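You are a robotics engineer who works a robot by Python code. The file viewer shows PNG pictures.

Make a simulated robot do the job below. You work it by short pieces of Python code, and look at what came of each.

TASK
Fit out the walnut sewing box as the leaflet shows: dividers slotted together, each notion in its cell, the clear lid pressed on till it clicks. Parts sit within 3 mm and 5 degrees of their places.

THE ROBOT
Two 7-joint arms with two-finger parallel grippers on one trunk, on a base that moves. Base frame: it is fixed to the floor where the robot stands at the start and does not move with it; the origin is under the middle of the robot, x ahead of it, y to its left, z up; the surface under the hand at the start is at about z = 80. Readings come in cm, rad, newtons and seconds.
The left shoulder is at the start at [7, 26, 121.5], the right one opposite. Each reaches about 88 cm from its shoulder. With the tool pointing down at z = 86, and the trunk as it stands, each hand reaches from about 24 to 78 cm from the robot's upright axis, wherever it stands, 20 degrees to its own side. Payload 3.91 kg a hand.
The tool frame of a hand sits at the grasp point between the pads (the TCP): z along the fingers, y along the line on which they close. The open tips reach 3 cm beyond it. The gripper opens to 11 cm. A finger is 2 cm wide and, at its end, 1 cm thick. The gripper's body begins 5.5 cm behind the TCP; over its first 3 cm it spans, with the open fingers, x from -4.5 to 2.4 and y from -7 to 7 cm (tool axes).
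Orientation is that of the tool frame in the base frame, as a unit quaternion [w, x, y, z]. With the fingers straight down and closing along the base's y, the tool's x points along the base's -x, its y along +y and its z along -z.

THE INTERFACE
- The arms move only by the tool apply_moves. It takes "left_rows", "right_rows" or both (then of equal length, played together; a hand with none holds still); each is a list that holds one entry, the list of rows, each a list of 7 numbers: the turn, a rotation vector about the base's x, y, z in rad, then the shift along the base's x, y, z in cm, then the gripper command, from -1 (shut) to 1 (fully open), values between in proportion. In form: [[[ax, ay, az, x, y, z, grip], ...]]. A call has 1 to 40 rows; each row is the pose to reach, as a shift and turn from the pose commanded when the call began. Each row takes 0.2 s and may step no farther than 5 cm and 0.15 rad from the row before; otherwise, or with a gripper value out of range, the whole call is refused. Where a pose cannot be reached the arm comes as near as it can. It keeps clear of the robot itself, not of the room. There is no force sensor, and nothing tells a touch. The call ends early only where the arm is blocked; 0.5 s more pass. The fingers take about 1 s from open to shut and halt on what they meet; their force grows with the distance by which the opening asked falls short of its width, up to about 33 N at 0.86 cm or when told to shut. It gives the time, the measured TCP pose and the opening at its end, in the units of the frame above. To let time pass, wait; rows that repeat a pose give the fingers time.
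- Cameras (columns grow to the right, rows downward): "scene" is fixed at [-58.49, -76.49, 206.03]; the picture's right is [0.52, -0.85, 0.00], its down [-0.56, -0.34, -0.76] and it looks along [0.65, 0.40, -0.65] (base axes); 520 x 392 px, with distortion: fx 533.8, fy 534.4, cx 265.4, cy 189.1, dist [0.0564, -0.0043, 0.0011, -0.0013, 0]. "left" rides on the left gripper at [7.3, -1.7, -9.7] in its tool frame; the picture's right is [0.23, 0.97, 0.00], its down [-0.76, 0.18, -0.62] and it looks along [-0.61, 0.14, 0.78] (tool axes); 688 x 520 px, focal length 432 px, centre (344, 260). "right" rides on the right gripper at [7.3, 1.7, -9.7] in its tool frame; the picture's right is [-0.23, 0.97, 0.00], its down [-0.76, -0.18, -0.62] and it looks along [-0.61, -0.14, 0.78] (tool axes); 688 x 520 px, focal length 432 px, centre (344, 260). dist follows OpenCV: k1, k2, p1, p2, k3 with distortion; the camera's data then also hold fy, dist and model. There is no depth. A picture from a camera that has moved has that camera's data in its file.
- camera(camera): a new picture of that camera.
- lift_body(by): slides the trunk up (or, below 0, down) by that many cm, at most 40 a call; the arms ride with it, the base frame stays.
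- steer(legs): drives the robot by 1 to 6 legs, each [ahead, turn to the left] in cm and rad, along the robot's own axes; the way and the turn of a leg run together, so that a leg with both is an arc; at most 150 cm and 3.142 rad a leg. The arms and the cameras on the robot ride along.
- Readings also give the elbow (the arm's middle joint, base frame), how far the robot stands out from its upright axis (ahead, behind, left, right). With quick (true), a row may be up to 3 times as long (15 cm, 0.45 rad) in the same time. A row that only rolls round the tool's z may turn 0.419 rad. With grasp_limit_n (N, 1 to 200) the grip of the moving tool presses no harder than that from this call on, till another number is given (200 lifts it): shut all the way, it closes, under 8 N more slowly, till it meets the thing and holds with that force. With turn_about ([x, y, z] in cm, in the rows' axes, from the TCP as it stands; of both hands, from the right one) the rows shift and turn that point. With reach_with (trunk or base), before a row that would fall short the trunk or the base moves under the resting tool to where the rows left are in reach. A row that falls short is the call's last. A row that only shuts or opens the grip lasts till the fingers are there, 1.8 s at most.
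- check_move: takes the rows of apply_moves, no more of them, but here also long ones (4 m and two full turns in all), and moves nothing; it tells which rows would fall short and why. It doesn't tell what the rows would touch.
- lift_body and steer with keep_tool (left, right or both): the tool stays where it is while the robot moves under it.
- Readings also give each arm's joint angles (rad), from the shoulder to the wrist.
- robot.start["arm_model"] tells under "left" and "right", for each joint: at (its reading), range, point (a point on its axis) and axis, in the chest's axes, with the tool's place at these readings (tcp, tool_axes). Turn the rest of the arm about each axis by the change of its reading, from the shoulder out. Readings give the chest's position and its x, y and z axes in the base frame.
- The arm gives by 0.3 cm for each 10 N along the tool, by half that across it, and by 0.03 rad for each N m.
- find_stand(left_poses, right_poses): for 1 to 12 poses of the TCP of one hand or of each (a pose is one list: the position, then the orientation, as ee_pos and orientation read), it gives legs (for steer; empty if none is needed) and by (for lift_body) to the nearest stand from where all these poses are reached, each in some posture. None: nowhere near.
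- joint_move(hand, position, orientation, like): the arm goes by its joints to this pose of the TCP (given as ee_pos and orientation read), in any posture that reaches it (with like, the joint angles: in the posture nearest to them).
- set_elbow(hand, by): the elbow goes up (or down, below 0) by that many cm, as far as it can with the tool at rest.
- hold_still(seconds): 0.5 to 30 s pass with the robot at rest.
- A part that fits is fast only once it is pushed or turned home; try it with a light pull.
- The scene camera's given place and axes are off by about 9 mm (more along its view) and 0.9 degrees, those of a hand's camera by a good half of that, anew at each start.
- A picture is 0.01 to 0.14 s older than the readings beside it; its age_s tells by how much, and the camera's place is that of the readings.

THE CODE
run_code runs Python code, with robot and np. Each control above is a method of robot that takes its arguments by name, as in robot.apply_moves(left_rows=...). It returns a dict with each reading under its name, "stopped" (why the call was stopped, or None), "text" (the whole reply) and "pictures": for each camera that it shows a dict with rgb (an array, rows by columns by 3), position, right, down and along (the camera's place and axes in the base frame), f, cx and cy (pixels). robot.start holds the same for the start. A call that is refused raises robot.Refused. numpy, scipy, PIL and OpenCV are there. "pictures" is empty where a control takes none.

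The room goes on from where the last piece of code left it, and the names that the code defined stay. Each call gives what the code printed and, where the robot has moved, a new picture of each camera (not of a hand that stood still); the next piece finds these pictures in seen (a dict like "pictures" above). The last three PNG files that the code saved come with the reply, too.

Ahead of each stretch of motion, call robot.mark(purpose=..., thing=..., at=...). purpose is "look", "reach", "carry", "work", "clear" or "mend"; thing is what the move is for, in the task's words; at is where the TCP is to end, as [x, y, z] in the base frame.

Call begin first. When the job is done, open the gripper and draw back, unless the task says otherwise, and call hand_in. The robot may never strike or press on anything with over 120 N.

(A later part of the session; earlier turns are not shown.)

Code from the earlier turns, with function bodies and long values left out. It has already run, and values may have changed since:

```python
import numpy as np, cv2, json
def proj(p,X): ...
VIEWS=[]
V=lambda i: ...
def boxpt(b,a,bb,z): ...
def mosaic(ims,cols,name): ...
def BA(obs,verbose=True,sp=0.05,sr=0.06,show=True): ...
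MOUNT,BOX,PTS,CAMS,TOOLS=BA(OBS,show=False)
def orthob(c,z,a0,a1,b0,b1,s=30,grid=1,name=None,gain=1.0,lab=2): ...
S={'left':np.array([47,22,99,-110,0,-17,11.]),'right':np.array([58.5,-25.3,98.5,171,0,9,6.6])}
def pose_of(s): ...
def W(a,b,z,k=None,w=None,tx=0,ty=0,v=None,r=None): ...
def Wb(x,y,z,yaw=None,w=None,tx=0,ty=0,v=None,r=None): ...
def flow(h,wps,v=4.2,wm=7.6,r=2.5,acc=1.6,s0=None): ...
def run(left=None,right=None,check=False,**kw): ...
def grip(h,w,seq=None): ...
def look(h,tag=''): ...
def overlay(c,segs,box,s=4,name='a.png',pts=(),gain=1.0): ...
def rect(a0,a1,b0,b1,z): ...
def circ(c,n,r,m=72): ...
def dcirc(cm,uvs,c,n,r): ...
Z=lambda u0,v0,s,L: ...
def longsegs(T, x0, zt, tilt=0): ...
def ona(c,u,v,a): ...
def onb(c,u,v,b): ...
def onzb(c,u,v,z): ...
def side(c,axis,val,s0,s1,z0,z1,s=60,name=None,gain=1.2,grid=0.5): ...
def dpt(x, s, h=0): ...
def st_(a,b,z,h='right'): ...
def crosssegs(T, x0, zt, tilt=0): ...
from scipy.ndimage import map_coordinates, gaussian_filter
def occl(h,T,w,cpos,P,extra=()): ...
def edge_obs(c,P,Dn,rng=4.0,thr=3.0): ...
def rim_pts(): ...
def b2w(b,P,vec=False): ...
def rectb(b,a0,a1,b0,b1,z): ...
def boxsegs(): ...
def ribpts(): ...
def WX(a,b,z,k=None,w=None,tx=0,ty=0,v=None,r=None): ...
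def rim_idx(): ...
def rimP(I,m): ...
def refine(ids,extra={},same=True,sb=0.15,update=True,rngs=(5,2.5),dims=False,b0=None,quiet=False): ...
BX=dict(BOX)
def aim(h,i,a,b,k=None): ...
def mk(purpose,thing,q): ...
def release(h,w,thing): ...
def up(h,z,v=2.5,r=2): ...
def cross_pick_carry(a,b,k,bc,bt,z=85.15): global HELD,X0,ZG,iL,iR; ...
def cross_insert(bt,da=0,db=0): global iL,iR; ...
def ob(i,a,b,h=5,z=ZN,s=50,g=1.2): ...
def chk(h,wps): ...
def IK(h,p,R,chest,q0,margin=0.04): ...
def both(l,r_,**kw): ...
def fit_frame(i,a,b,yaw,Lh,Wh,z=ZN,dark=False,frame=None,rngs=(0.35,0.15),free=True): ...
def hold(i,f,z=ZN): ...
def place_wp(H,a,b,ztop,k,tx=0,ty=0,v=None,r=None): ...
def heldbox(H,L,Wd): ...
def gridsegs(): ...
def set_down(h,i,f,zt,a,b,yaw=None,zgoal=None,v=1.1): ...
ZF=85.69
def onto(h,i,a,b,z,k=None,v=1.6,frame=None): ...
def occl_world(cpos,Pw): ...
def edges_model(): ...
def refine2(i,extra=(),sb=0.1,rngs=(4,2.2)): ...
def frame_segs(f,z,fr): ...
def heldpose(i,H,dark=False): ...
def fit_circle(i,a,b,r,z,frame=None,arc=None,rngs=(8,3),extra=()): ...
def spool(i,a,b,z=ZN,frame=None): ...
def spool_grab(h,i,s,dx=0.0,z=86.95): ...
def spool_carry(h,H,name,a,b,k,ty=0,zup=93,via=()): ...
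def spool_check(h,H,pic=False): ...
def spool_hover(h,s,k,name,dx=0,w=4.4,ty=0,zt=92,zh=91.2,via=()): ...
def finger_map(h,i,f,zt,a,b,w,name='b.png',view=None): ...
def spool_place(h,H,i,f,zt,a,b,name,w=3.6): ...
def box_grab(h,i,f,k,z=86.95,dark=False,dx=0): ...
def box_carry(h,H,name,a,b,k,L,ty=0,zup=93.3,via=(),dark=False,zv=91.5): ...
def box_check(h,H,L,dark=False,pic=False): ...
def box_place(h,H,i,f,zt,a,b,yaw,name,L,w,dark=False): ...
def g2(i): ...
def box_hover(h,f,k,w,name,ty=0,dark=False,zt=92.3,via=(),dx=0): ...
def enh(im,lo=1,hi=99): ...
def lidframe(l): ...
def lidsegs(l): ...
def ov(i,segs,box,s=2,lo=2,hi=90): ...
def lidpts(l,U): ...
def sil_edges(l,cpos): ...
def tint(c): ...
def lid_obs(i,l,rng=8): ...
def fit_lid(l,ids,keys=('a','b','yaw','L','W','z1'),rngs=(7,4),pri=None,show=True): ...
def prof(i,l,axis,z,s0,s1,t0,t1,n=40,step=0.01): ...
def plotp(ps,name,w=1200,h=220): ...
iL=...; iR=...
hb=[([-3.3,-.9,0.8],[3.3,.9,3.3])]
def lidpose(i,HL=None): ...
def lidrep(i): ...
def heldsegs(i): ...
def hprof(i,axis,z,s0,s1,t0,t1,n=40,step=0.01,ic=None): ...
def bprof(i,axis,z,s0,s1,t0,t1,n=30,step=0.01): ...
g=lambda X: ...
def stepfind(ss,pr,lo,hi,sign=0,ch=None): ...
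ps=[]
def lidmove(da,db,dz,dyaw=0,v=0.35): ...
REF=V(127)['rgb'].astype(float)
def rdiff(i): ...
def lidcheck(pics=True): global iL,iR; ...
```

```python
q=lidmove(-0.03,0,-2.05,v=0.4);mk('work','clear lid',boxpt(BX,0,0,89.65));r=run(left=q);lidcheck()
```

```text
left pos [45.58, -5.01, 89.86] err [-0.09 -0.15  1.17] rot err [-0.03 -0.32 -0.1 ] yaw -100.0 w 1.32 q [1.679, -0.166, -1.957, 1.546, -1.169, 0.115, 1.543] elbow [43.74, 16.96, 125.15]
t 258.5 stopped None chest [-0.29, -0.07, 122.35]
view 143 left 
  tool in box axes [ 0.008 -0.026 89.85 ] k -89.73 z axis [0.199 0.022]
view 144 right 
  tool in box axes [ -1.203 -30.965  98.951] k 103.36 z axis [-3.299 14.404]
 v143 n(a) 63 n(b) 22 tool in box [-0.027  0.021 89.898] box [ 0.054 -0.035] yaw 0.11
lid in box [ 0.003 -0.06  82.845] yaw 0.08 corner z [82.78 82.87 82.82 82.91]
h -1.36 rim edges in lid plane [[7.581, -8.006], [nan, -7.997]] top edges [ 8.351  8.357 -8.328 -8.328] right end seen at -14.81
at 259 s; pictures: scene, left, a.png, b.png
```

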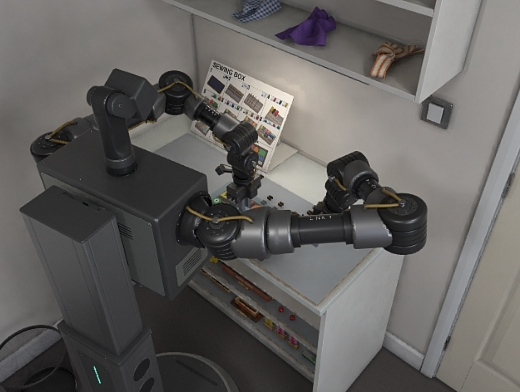

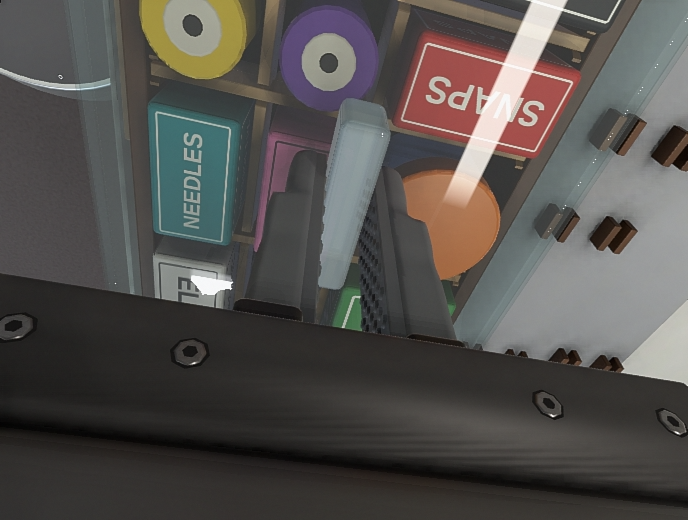

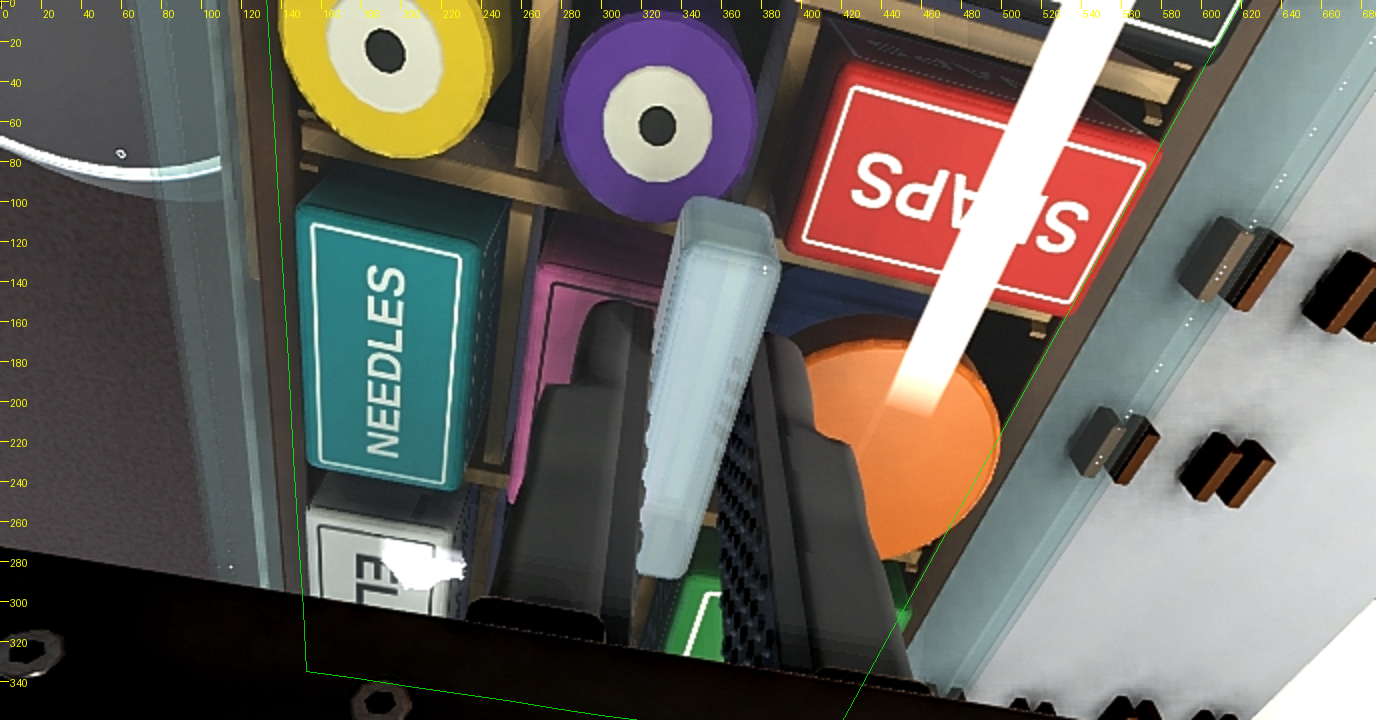

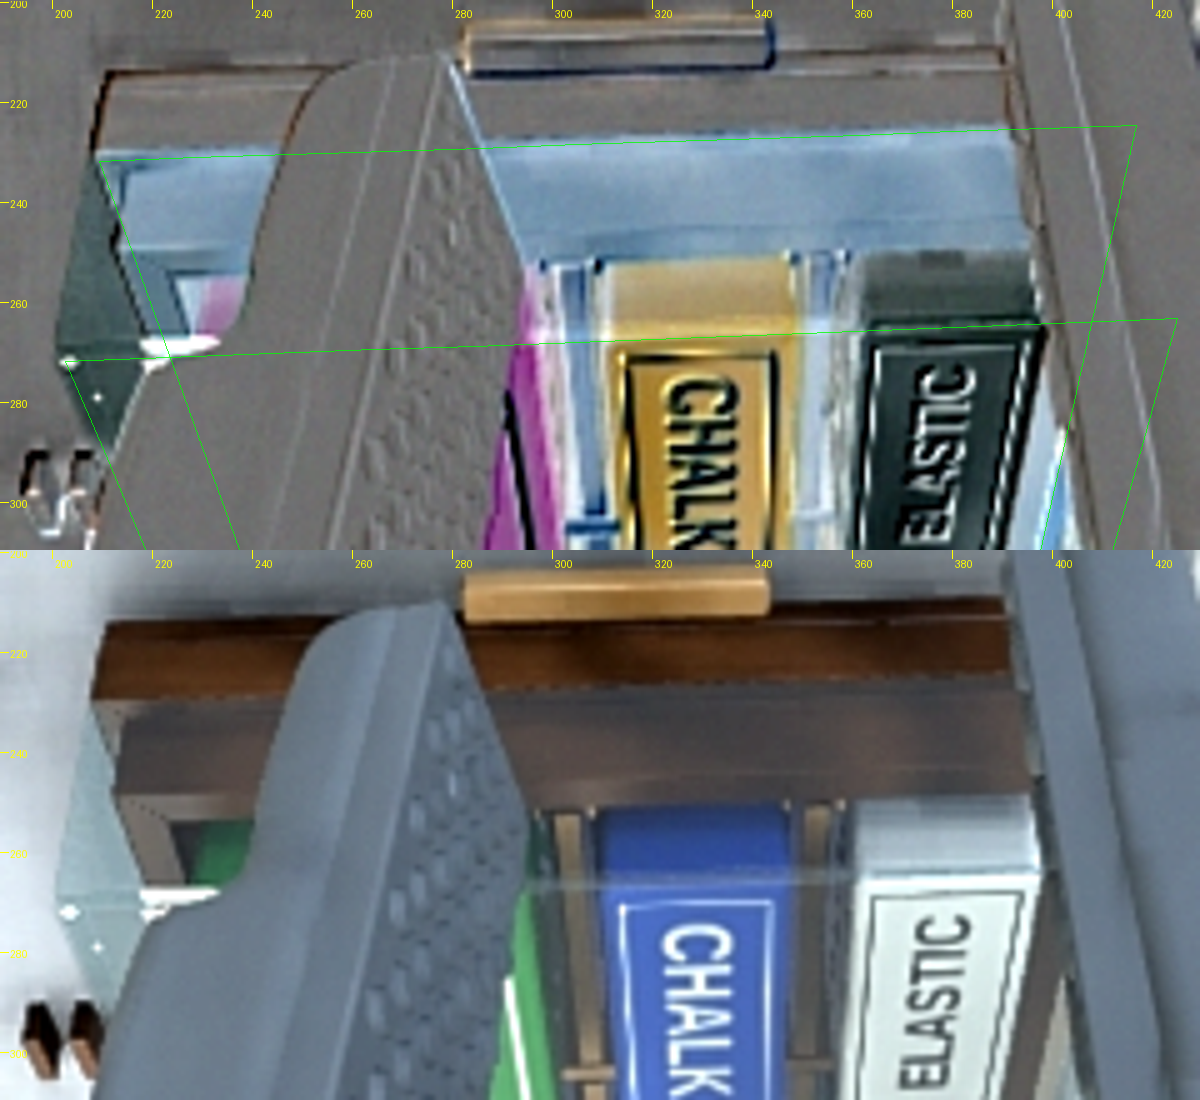

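```python
iP,iPR=iL,iR
def sep(i):
    c=CAMS[i];f1=fit_frame(i,-5.27,-1.85,90,2.446,1.19,z=ZF,frame=BX,rngs=(0.25,0.1),free=True);f2=fit_frame(i,3.95,3.40,0,2.446,1.19,z=ZF,frame=BX,rngs=(0.25,0.1),free=True)
    d=np.hypot(*(f1[:2]-f2[:2]));return (c['position'][2]-ZF)*10.61/d
h0=sep(iP)
zc=VIEWS[iP]['ee'][2]
run(left=lidmove(0,0,zc+0.27-S['left'][2],v=0.45));lidcheck();h1=sep(iL);print('camera above notions: pressed %.3f pulled %.3f'%(h0,h1),'cmd z',S['left'][2])
```

```text
frame v143: a -5.26 b -1.85 yaw 89.95 half 2.45 1.20 n 56 rms 0.002
 frame v143: a 3.92 b 3.41 yaw 0.02 half 2.45 1.20 n 56 rms 0.001
left pos [45.54, -4.82, 90.19] err [-0.13  0.04  0.06] rot err [ 0.24 -0.1   0.06] yaw -99.8 w 1.32 q [1.698, -0.166, -1.962, 1.56, -1.162, 0.129, 1.555] elbow [43.49, 16.95, 126.19]
t 259.7 stopped None chest [-0.05, -0.14, 122.32]
view 145 left 
  tool in box axes [ 0.042  0.122 90.216] k -89.70 z axis [0.072 0.184]
view 146 right 
  tool in box axes [ -1.024 -30.994  98.975] k 103.37 z axis [-3.336 14.361]
 v145 n(a) 67 n(b) 13 tool in box [-0.009  0.079 90.267] box [0.052 0.022] yaw 0.17
lid in box [ 0.007  0.018 83.214] yaw 0.06 corner z [83.21 83.26 83.17 83.22]
h -0.99 rim edges in lid plane [[7.446, -7.802], [nan, -7.8]] top edges [ 8.335  8.343 -8.35  -8.35 ] right end seen at -14.88
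 frame v145: a -5.26 b -1.84 yaw 89.95 half 2.45 1.20 n 56 rms 0.003
 frame v145: a 3.93 b 3.40 yaw -0.01 half 2.45 1.20 n 56 rms 0.002
camera above notions: pressed 14.157 pulled 14.541 cmd z 90.13
at 260 s; pictures: scene, left, a.png, b.png
```

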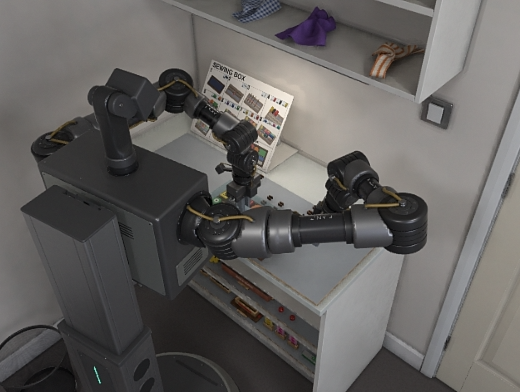

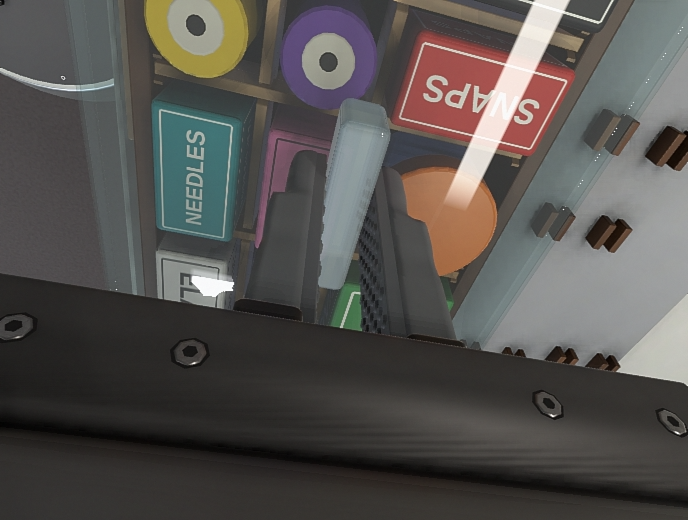

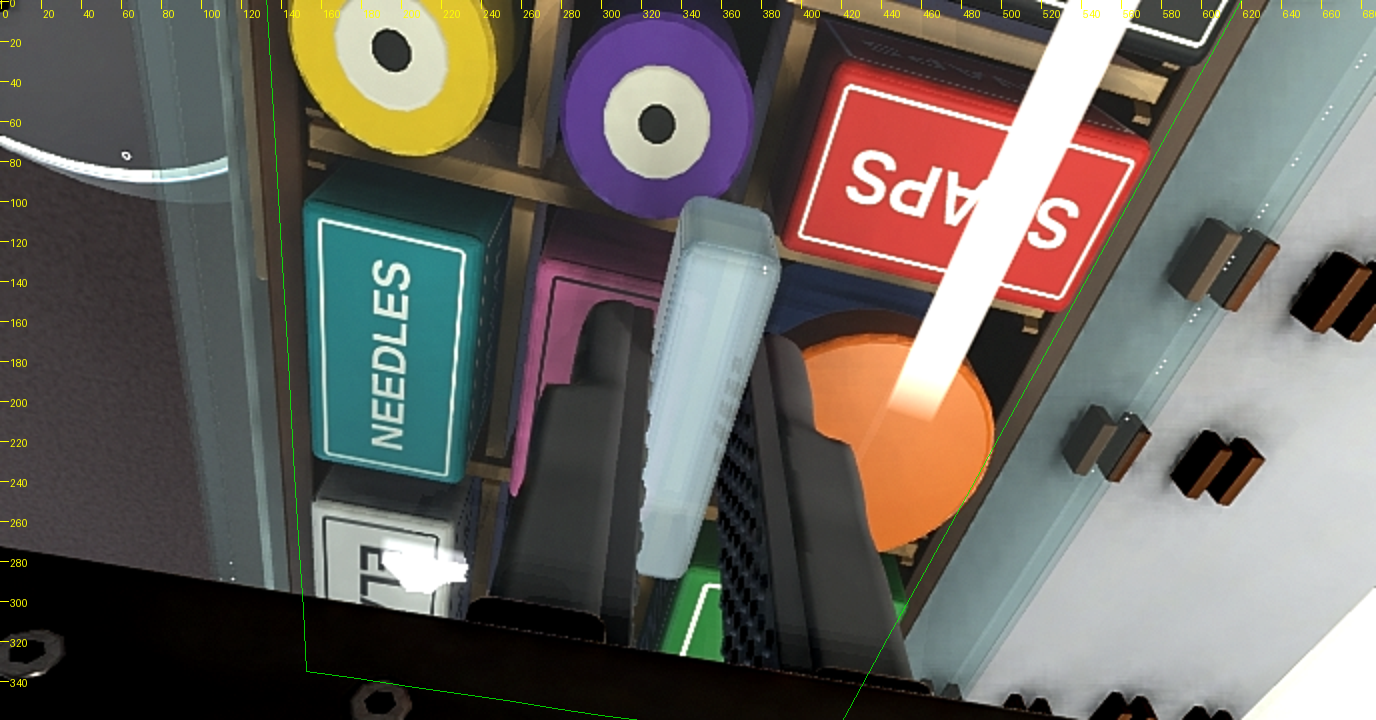

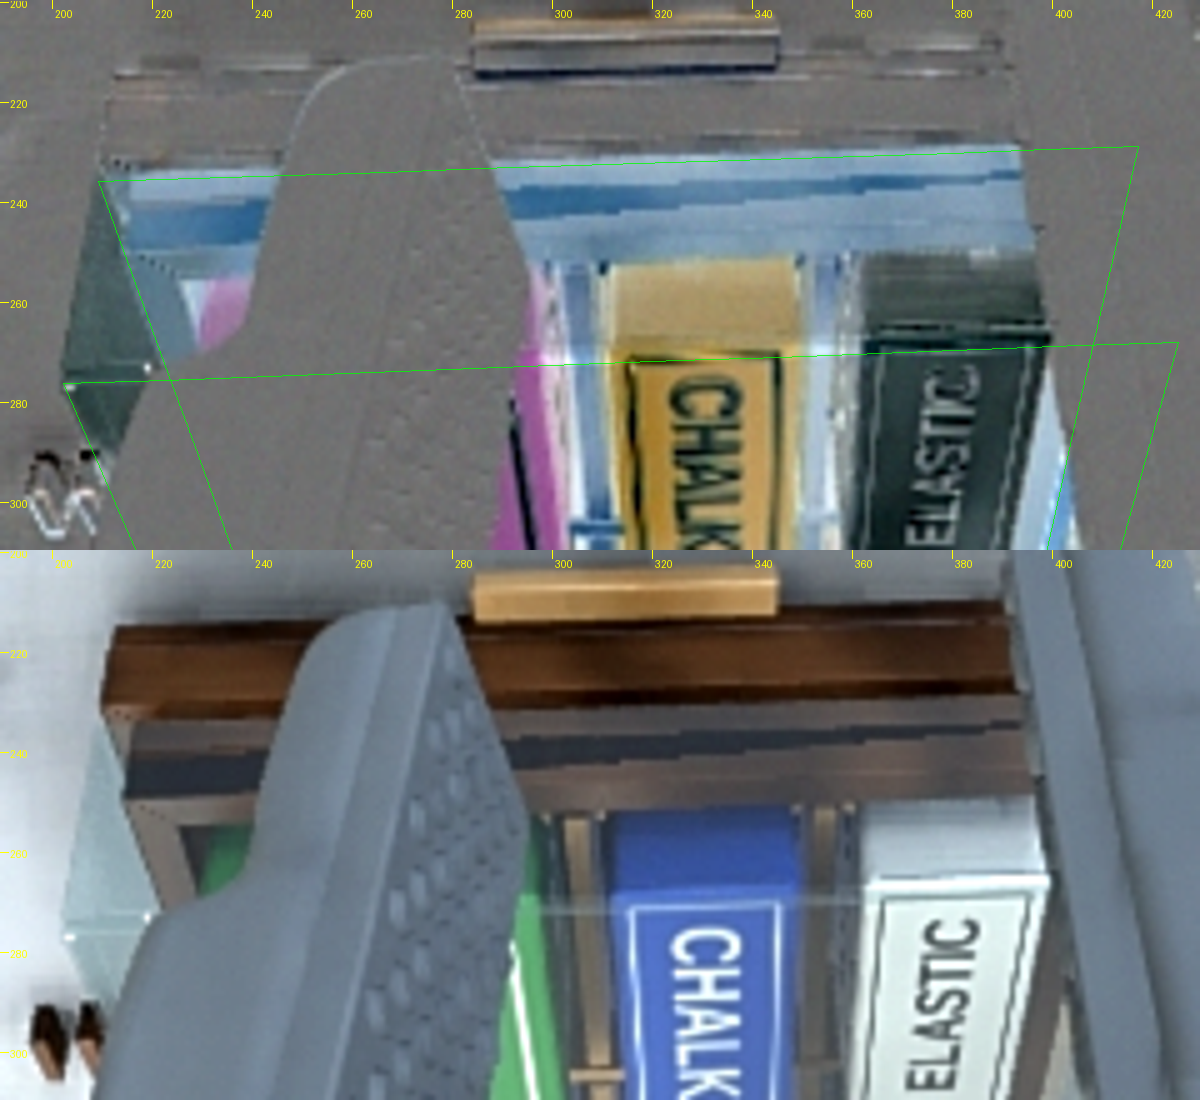

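```python
def sprof(i,bplane,z0,z1,a0,a1,n=30,step=0.01):
    ss=np.arange(z0,z1,step);tt=np.linspace(a0,a1,n);Z,T=np.meshgrid(ss,tt);P=np.moveaxis(boxpt(BX,T,np.full_like(T,bplane),Z),0,-1);uv=proj(CAMS[i],P);a=CAMS[i]['rgb'].astype(float)
    return ss,np.stack([np.mean(map_coordinates(a[...,k],[uv[...,1],uv[...,0]],order=3),0) for k in range(3)],-1)
plotp([(*sprof(i,-14.72,80.3,85.2,-6.5,-3.2),'v%d %s'%(i,t)) for i,t in[(127,'no lid'),(142,'partly on'),(144,'pressed'),(146,'pulled')]],'a.png',h=260)
mosaic([ov(i,[],(195,205,255,275),9,0,99) for i in(127,144)]+[ov(i,[],(340,200,400,270),9,0,70) for i in(127,144)],2,'b.png')
```

```text
at 260 s; pictures: a.png, b.png
```

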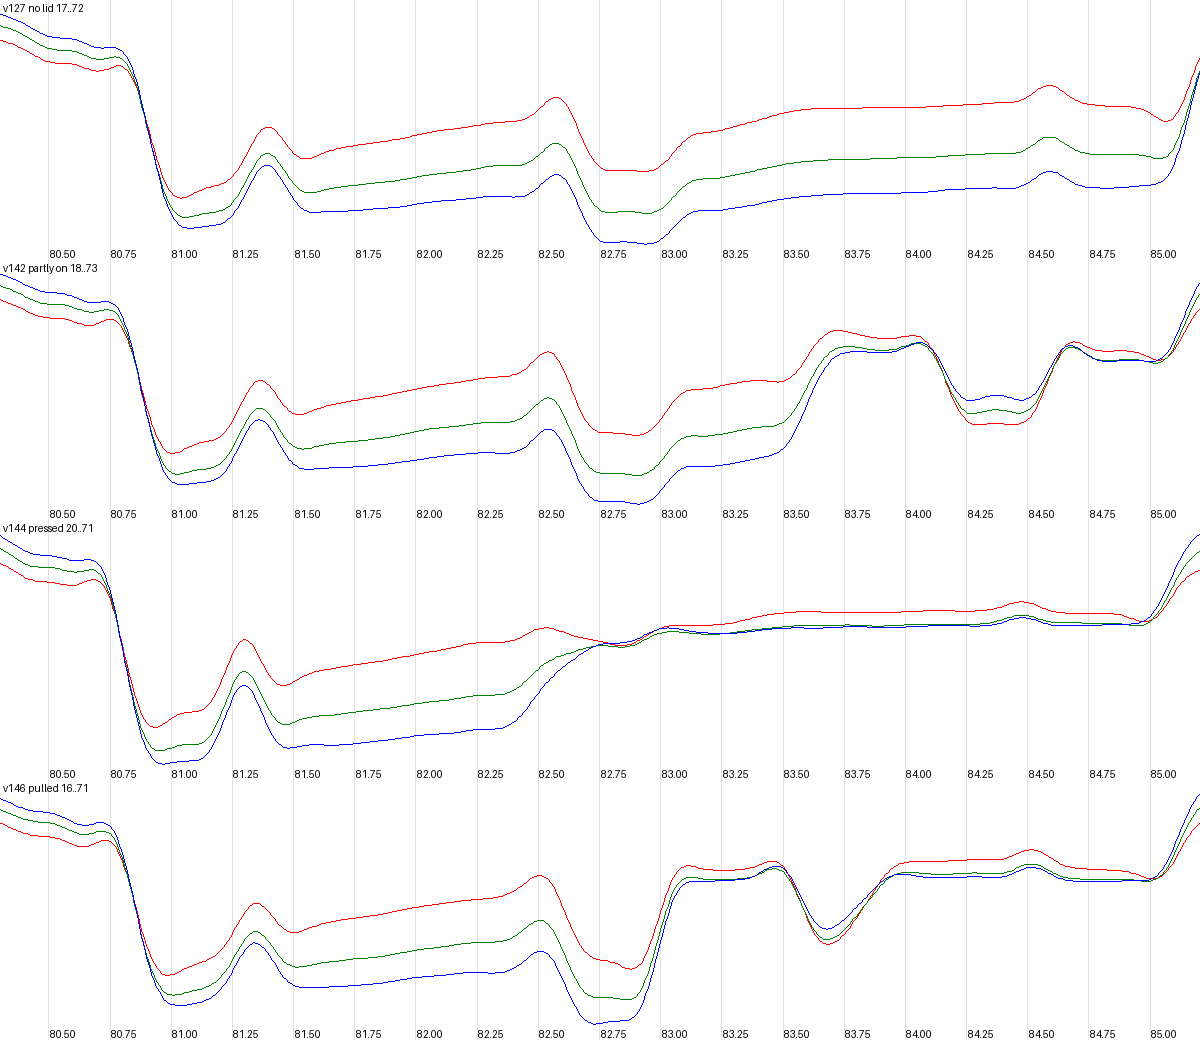

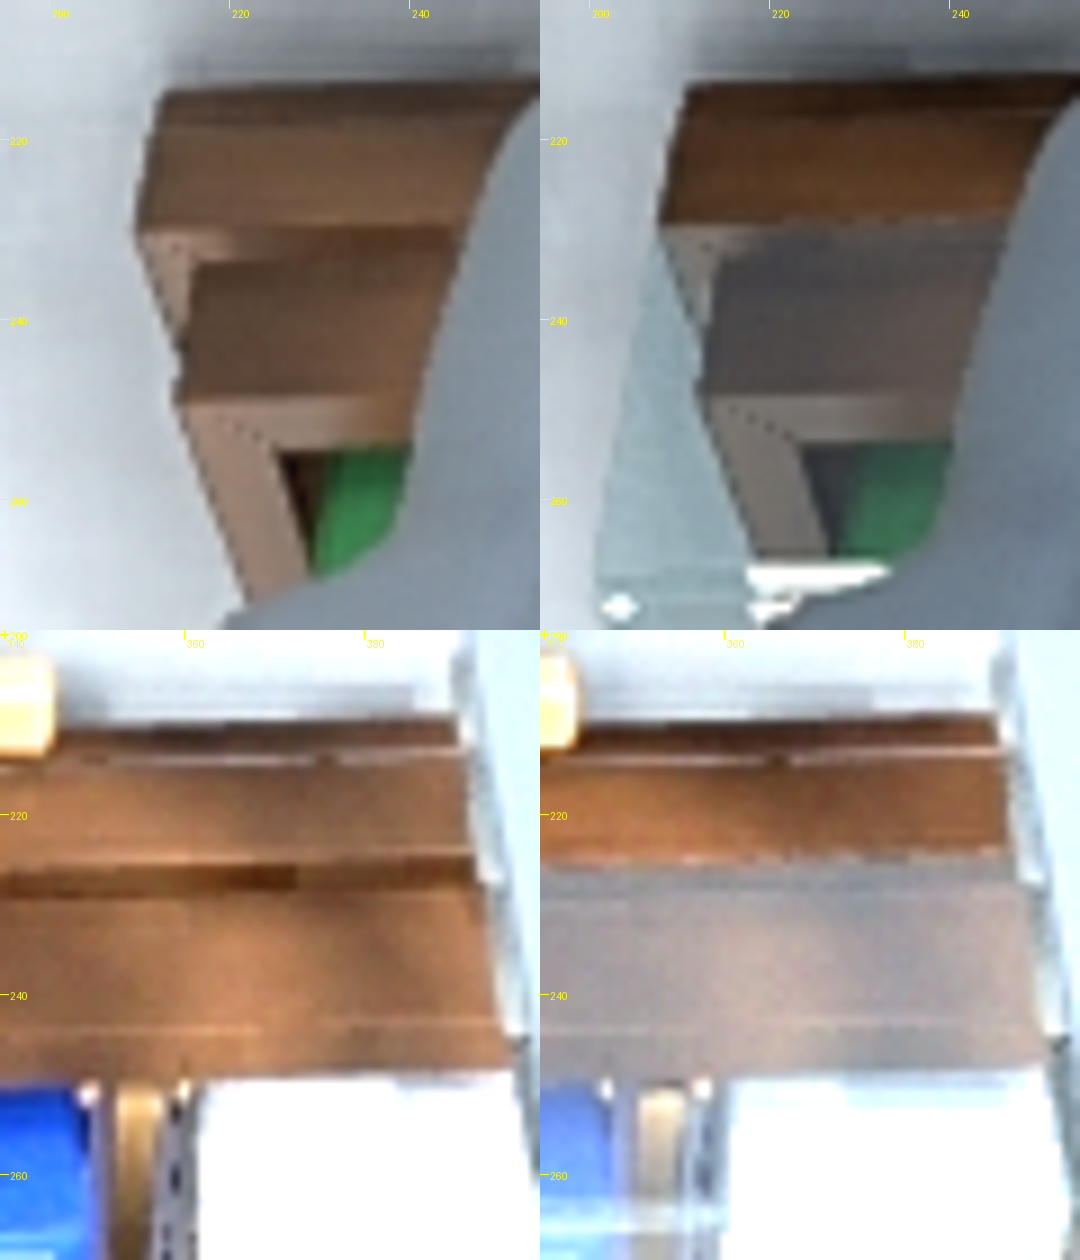

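```python
s=S['left'].copy();mk('mend','clear lid',boxpt(BX,0,0,89.85))
q=flow('left',[Wb(s[0],s[1],92.4,v=0.9,r=0)]);q+=flow('left',[Wb(s[0],s[1],90.75,v=0.45)],s0=q[-1])
print(np.round([x[2] for x in q],2));run(left=q);lidcheck()
```

```text
[90.9  91.71 92.4  91.98 91.57 91.15 90.75]
left pos [45.53, -4.92, 90.67] err [-0.14 -0.06 -0.08] rot err [ 0.24 -0.1   0.06] yaw -99.8 w 1.32 q [1.705, -0.164, -1.948, 1.566, -1.175, 0.133, 1.56] elbow [43.51, 17.23, 126.42]
t 261.5 stopped None chest [-0.02, -0.13, 122.33]
view 147 left 
  tool in box axes [ 0.039  0.06  90.76 ] k -89.68 z axis [0.038 0.175]
view 148 right 
  tool in box axes [ -0.994 -30.979  98.959] k 103.40 z axis [-3.295 14.381]
 v147 n(a) 69 n(b) 11 tool in box [-0.035 -0.025 90.851] box [0.068 0.068] yaw 0.17
lid in box [-0.024 -0.087 83.798] yaw 0.08 corner z [83.8  83.84 83.76 83.8 ]
h -0.41 rim edges in lid plane [[8.117, -8.219], [nan, -8.219]] top edges [ 8.336  8.351 -8.35  -8.35 ] right end seen at -14.90
at 262 s; pictures: scene, left, a.png, b.png
```

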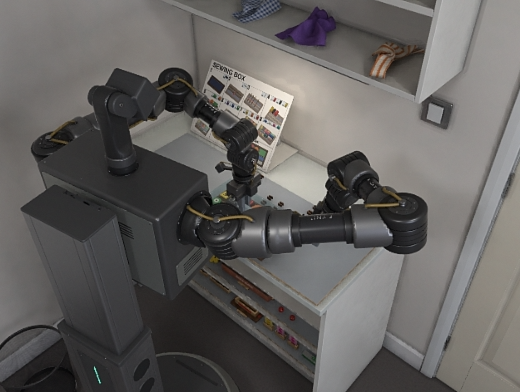

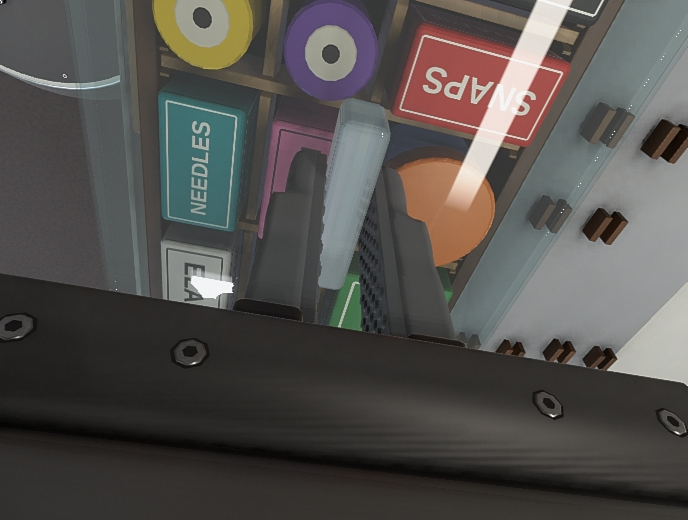

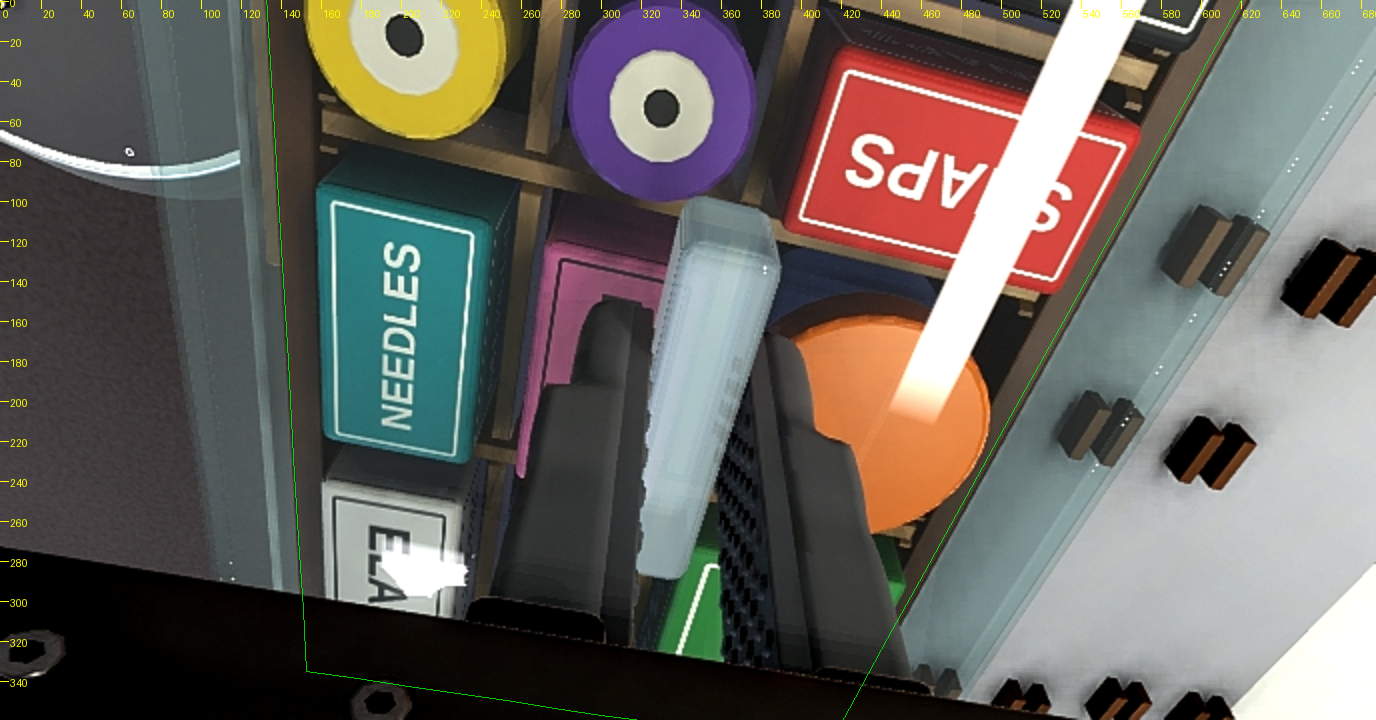

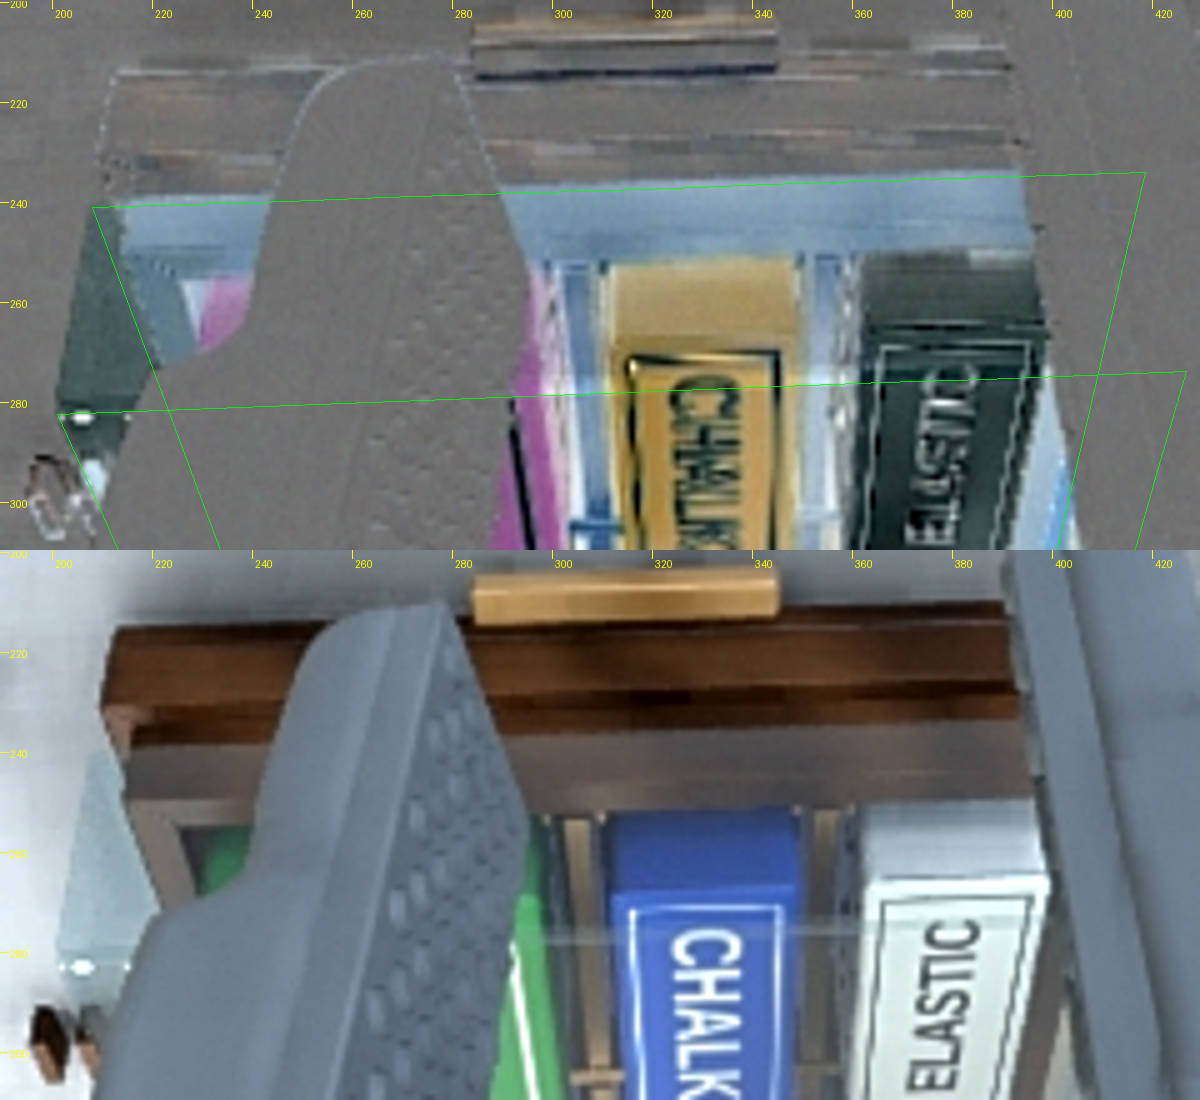

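```python
q=lidmove(0.02,0.06,88.0-S['left'][2],v=0.45);q+=[q[-1]]*2
mk('work','clear lid',boxpt(BX,0,0,89.85));r=run(left=q);lidcheck();iP2=iL;h2=sep(iL);print(h2)
plotp([(*sprof(i,-14.72,80.3,85.2,-6.5,-3.2),'v%d %s'%(i,t)) for i,t in[(127,'no lid'),(144,'pressed'),(iR,'pressed harder')]],'c.png',h=260)
```

```text
left pos [45.56, -4.77, 89.78] err [-0.14  0.03  1.78] rot err [-0.12 -0.4   0.06] yaw -99.8 w 1.34 q [1.679, -0.166, -1.96, 1.543, -1.166, 0.115, 1.541] elbow [43.9, 16.7, 125.12]
t 263.4 stopped None chest [-0.38, -0.02, 122.19]
view 149 left 
  tool in box axes [-0.028  0.149 89.722] k -89.64 z axis [0.294 0.014]
view 150 right 
  tool in box axes [ -1.368 -30.903  98.97 ] k 103.43 z axis [-3.221 14.382]
 v149 n(a) 54 n(b) 13 tool in box [-0.029  0.019 89.819] box [0.019 0.114] yaw 0.18
lid in box [ 0.014 -0.064 82.766] yaw 0.10 corner z [82.69 82.8  82.73 82.85]
h -1.44 rim edges in lid plane [[7.627, -8.017], [nan, -8.039]] top edges [ 8.399  8.293 -8.365 -8.363] right end seen at -14.83
 frame v149: a -5.26 b -1.84 yaw 89.92 half 2.45 1.20 n 56 rms 0.003
 frame v149: a 3.91 b 3.41 yaw 0.00 half 2.44 1.20 n 56 rms 0.001
14.084481453874103
at 263 s; pictures: scene, right, left, a.png, b.png, c.png
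```

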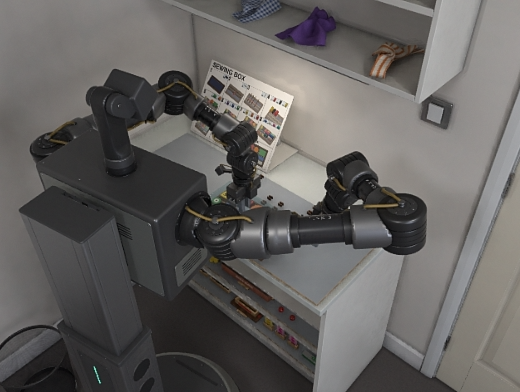

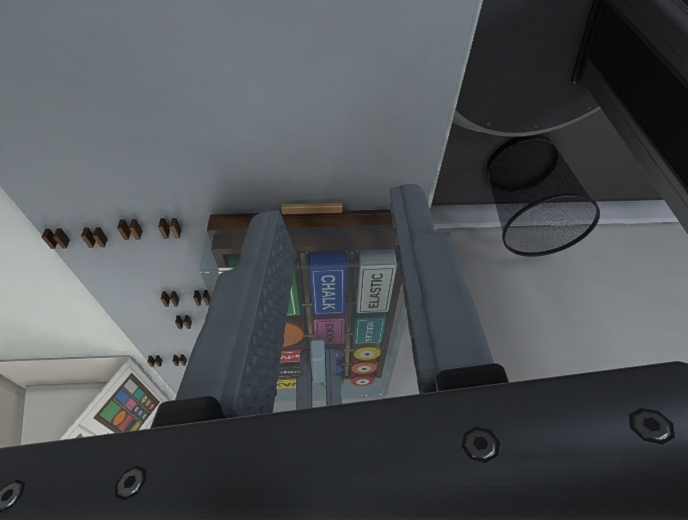

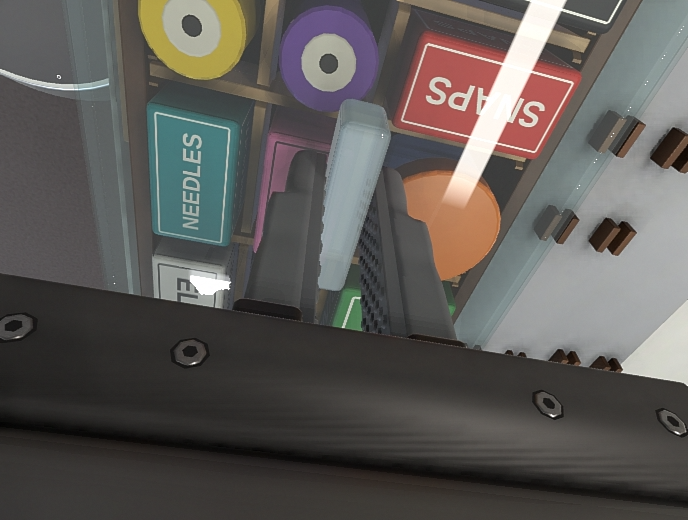

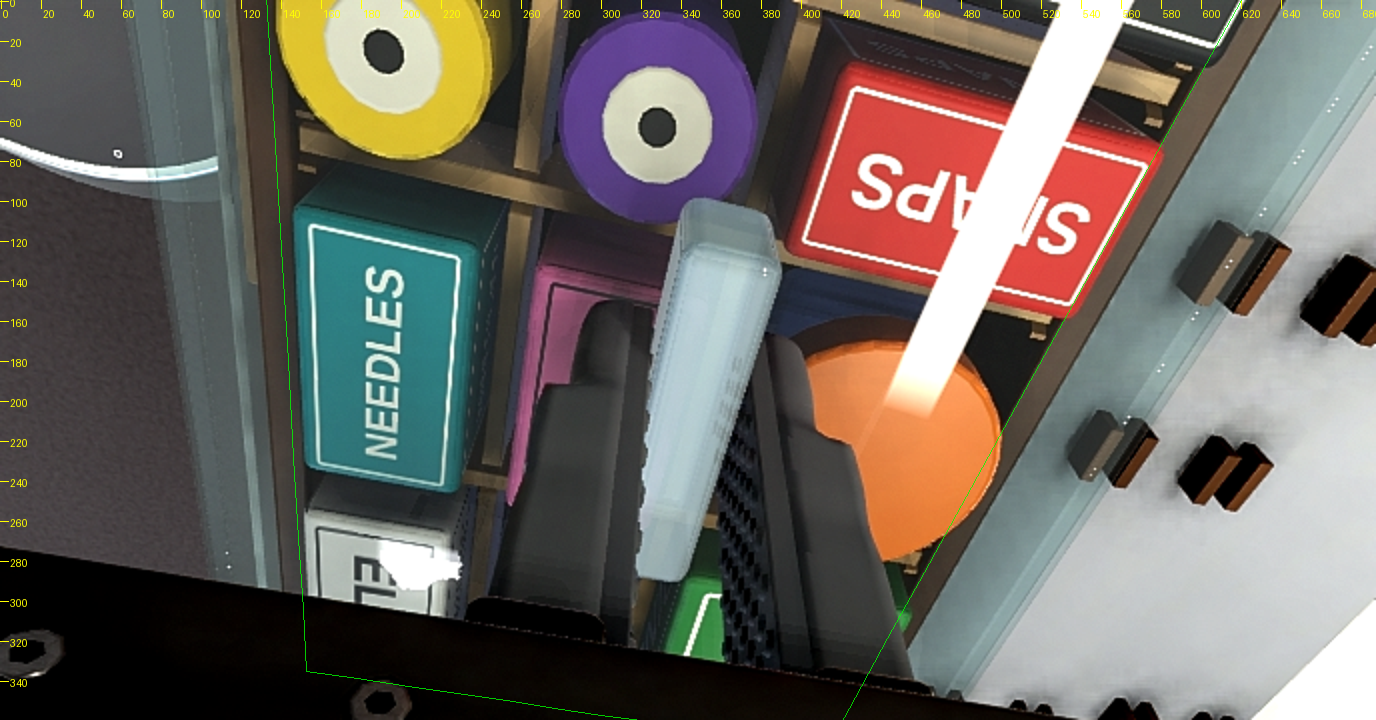

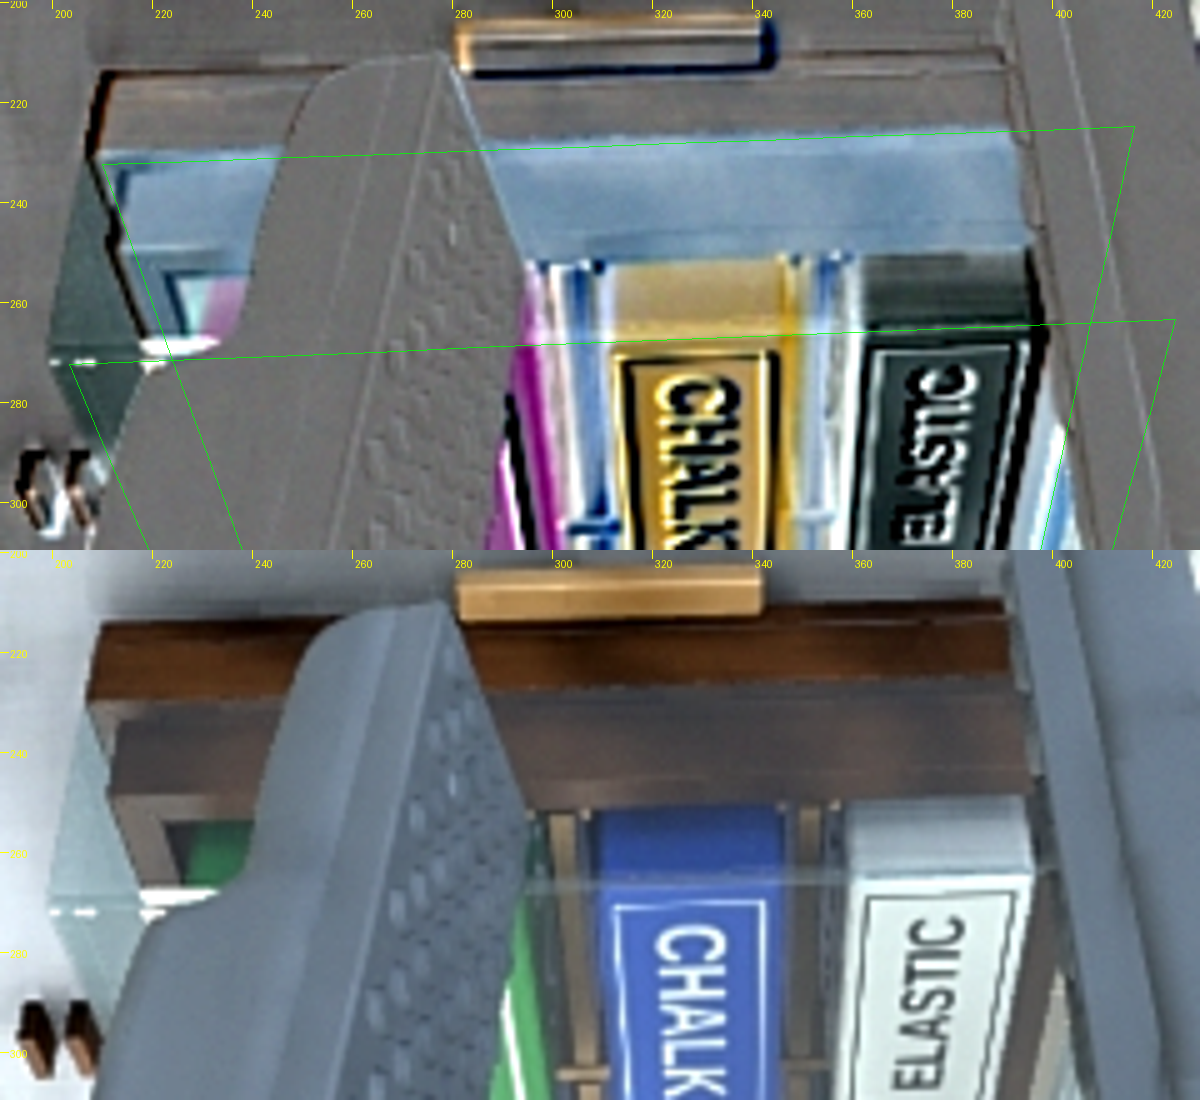

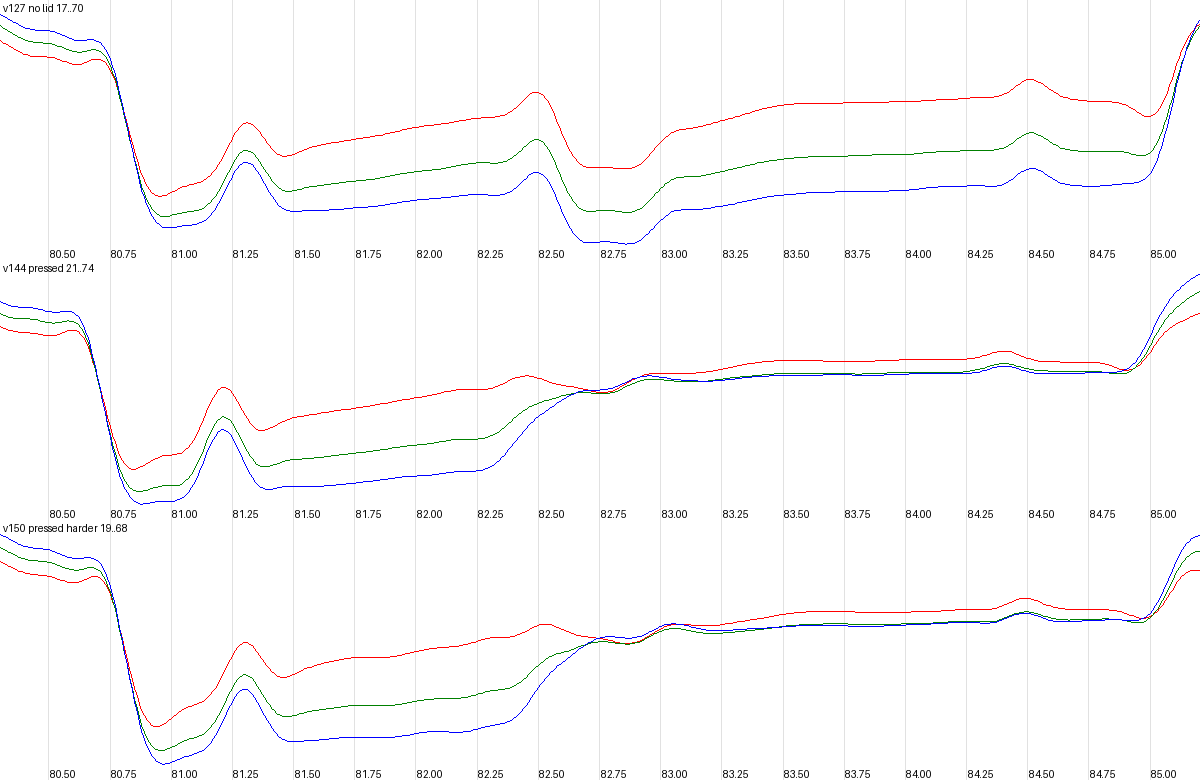

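```python
def relstate(i):
    """camera over the notions, camera over the lid (from its width), and the lid's offset in the box"""
    h=sep(i);w=[stepfind(*hprof(i,1,3.92,-8.8,-7.6,-5,2),-7.95,-7.6,-1)[0],stepfind(*hprof(i,1,3.92,-8.8,-8.0,-5,2),-8.6,-8.25,-1)[0],stepfind(*hprof(i,1,3.92,8.0,8.8,-5,2),8.1,8.27,-1,lambda p:p[:,2])[0]]
    tn=stepfind(*hprof(i,0,5.93,-3.6,-2.2,-.3,.2),-3.3,-2.6,1)[0]
    print('v%d cam over notions %.3f'%(i,h),'lid edges',np.round(w,3),'handle end %.3f'%tn);return h
q=lidmove(0,0,89.70-S['left'][2],v=0.4);run(left=q);lidcheck(False);iN,iNR=iL,iR
for i in(141,143,145,147,149,iL):relstate(i)
plotp([(*sprof(i,-14.72,80.3,85.2,-6.5,-3.2),'v%d %s'%(i,t)) for i,t in[(150,'pressed harder'),(iR,'neutral')]],'c.png',h=260)
```

```text
left pos [45.57, -4.78, 89.78] err [-0.13  0.02  0.08] rot err [-0.01 -0.16  0.06] yaw -99.8 w 1.34 q [1.681, -0.164, -1.955, 1.555, -1.171, 0.113, 1.55] elbow [43.89, 17.02, 125.0]
t 264.6 stopped None chest [-0.02, -0.03, 122.16]
view 151 left 
  tool in box axes [ 0.05   0.182 89.749] k -89.66 z axis [0.132 0.01 ]
view 152 right 
  tool in box axes [ -1.076 -31.031  98.95 ] k 103.36 z axis [-3.302 14.392]
 v151 n(a) 60 n(b) 13 tool in box [-0.013  0.021 89.841] box [0.051 0.148] yaw 0.17
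lid in box [ 0.009 -0.061 82.788] yaw 0.09 corner z [82.73 82.8  82.78 82.84]
h -1.42 rim edges in lid plane [[7.613, -8.044], [nan, -8.062]] top edges [ 8.379  8.4   -8.391 -8.389] right end seen at -14.92
 frame v141: a -5.20 b -2.00 yaw 89.86 half 2.46 1.20 n 56 rms 0.003
 frame v141: a 3.99 b 3.26 yaw -0.05 half 2.45 1.20 n 56 rms 0.002
v141 cam over notions 15.100 lid edges [-7.752 -8.356  8.204] handle end -2.945
 frame v143: a -5.26 b -2.02 yaw 89.89 half 2.45 1.20 n 56 rms 0.002
 frame v143: a 3.92 b 3.22 yaw -0.04 half 2.45 1.20 n 56 rms 0.001
v143 cam over notions 14.157 lid edges [-7.731 -8.332  8.226] handle end -2.945
 frame v145: a -5.26 b -1.97 yaw 89.95 half 2.45 1.20 n 56 rms 0.003
 frame v145: a 3.93 b 3.28 yaw -0.01 half 2.45 1.20 n 56 rms 0.002
v145 cam over notions 14.540 lid edges [-7.751 -8.353  8.215] handle end -2.952
 frame v147: a -5.24 b -1.93 yaw 89.88 half 2.45 1.20 n 56 rms 0.003
 frame v147: a 3.95 b 3.32 yaw -0.06 half 2.45 1.21 n 56 rms 0.002
v147 cam over notions 15.120 lid edges [-7.751 -8.353  8.216] handle end -2.954
 frame v149: a -5.29 b -1.87 yaw 89.93 half 2.45 1.20 n 56 rms 0.003
 frame v149: a 3.88 b 3.37 yaw 0.02 half 2.44 1.20 n 56 rms 0.001
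v149 cam over notions 14.085 lid edges [-7.762 -8.363  8.264] handle end -3.008
 frame v151: a -5.26 b -1.85 yaw 89.94 half 2.45 1.20 n 56 rms 0.003
 frame v151: a 3.93 b 3.40 yaw -0.05 half 2.45 1.21 n 56 rms 0.002
v151 cam over notions 14.085 lid edges [-7.784 -8.393  8.258] handle end -3.015
at 265 s; pictures: scene, c.png
```

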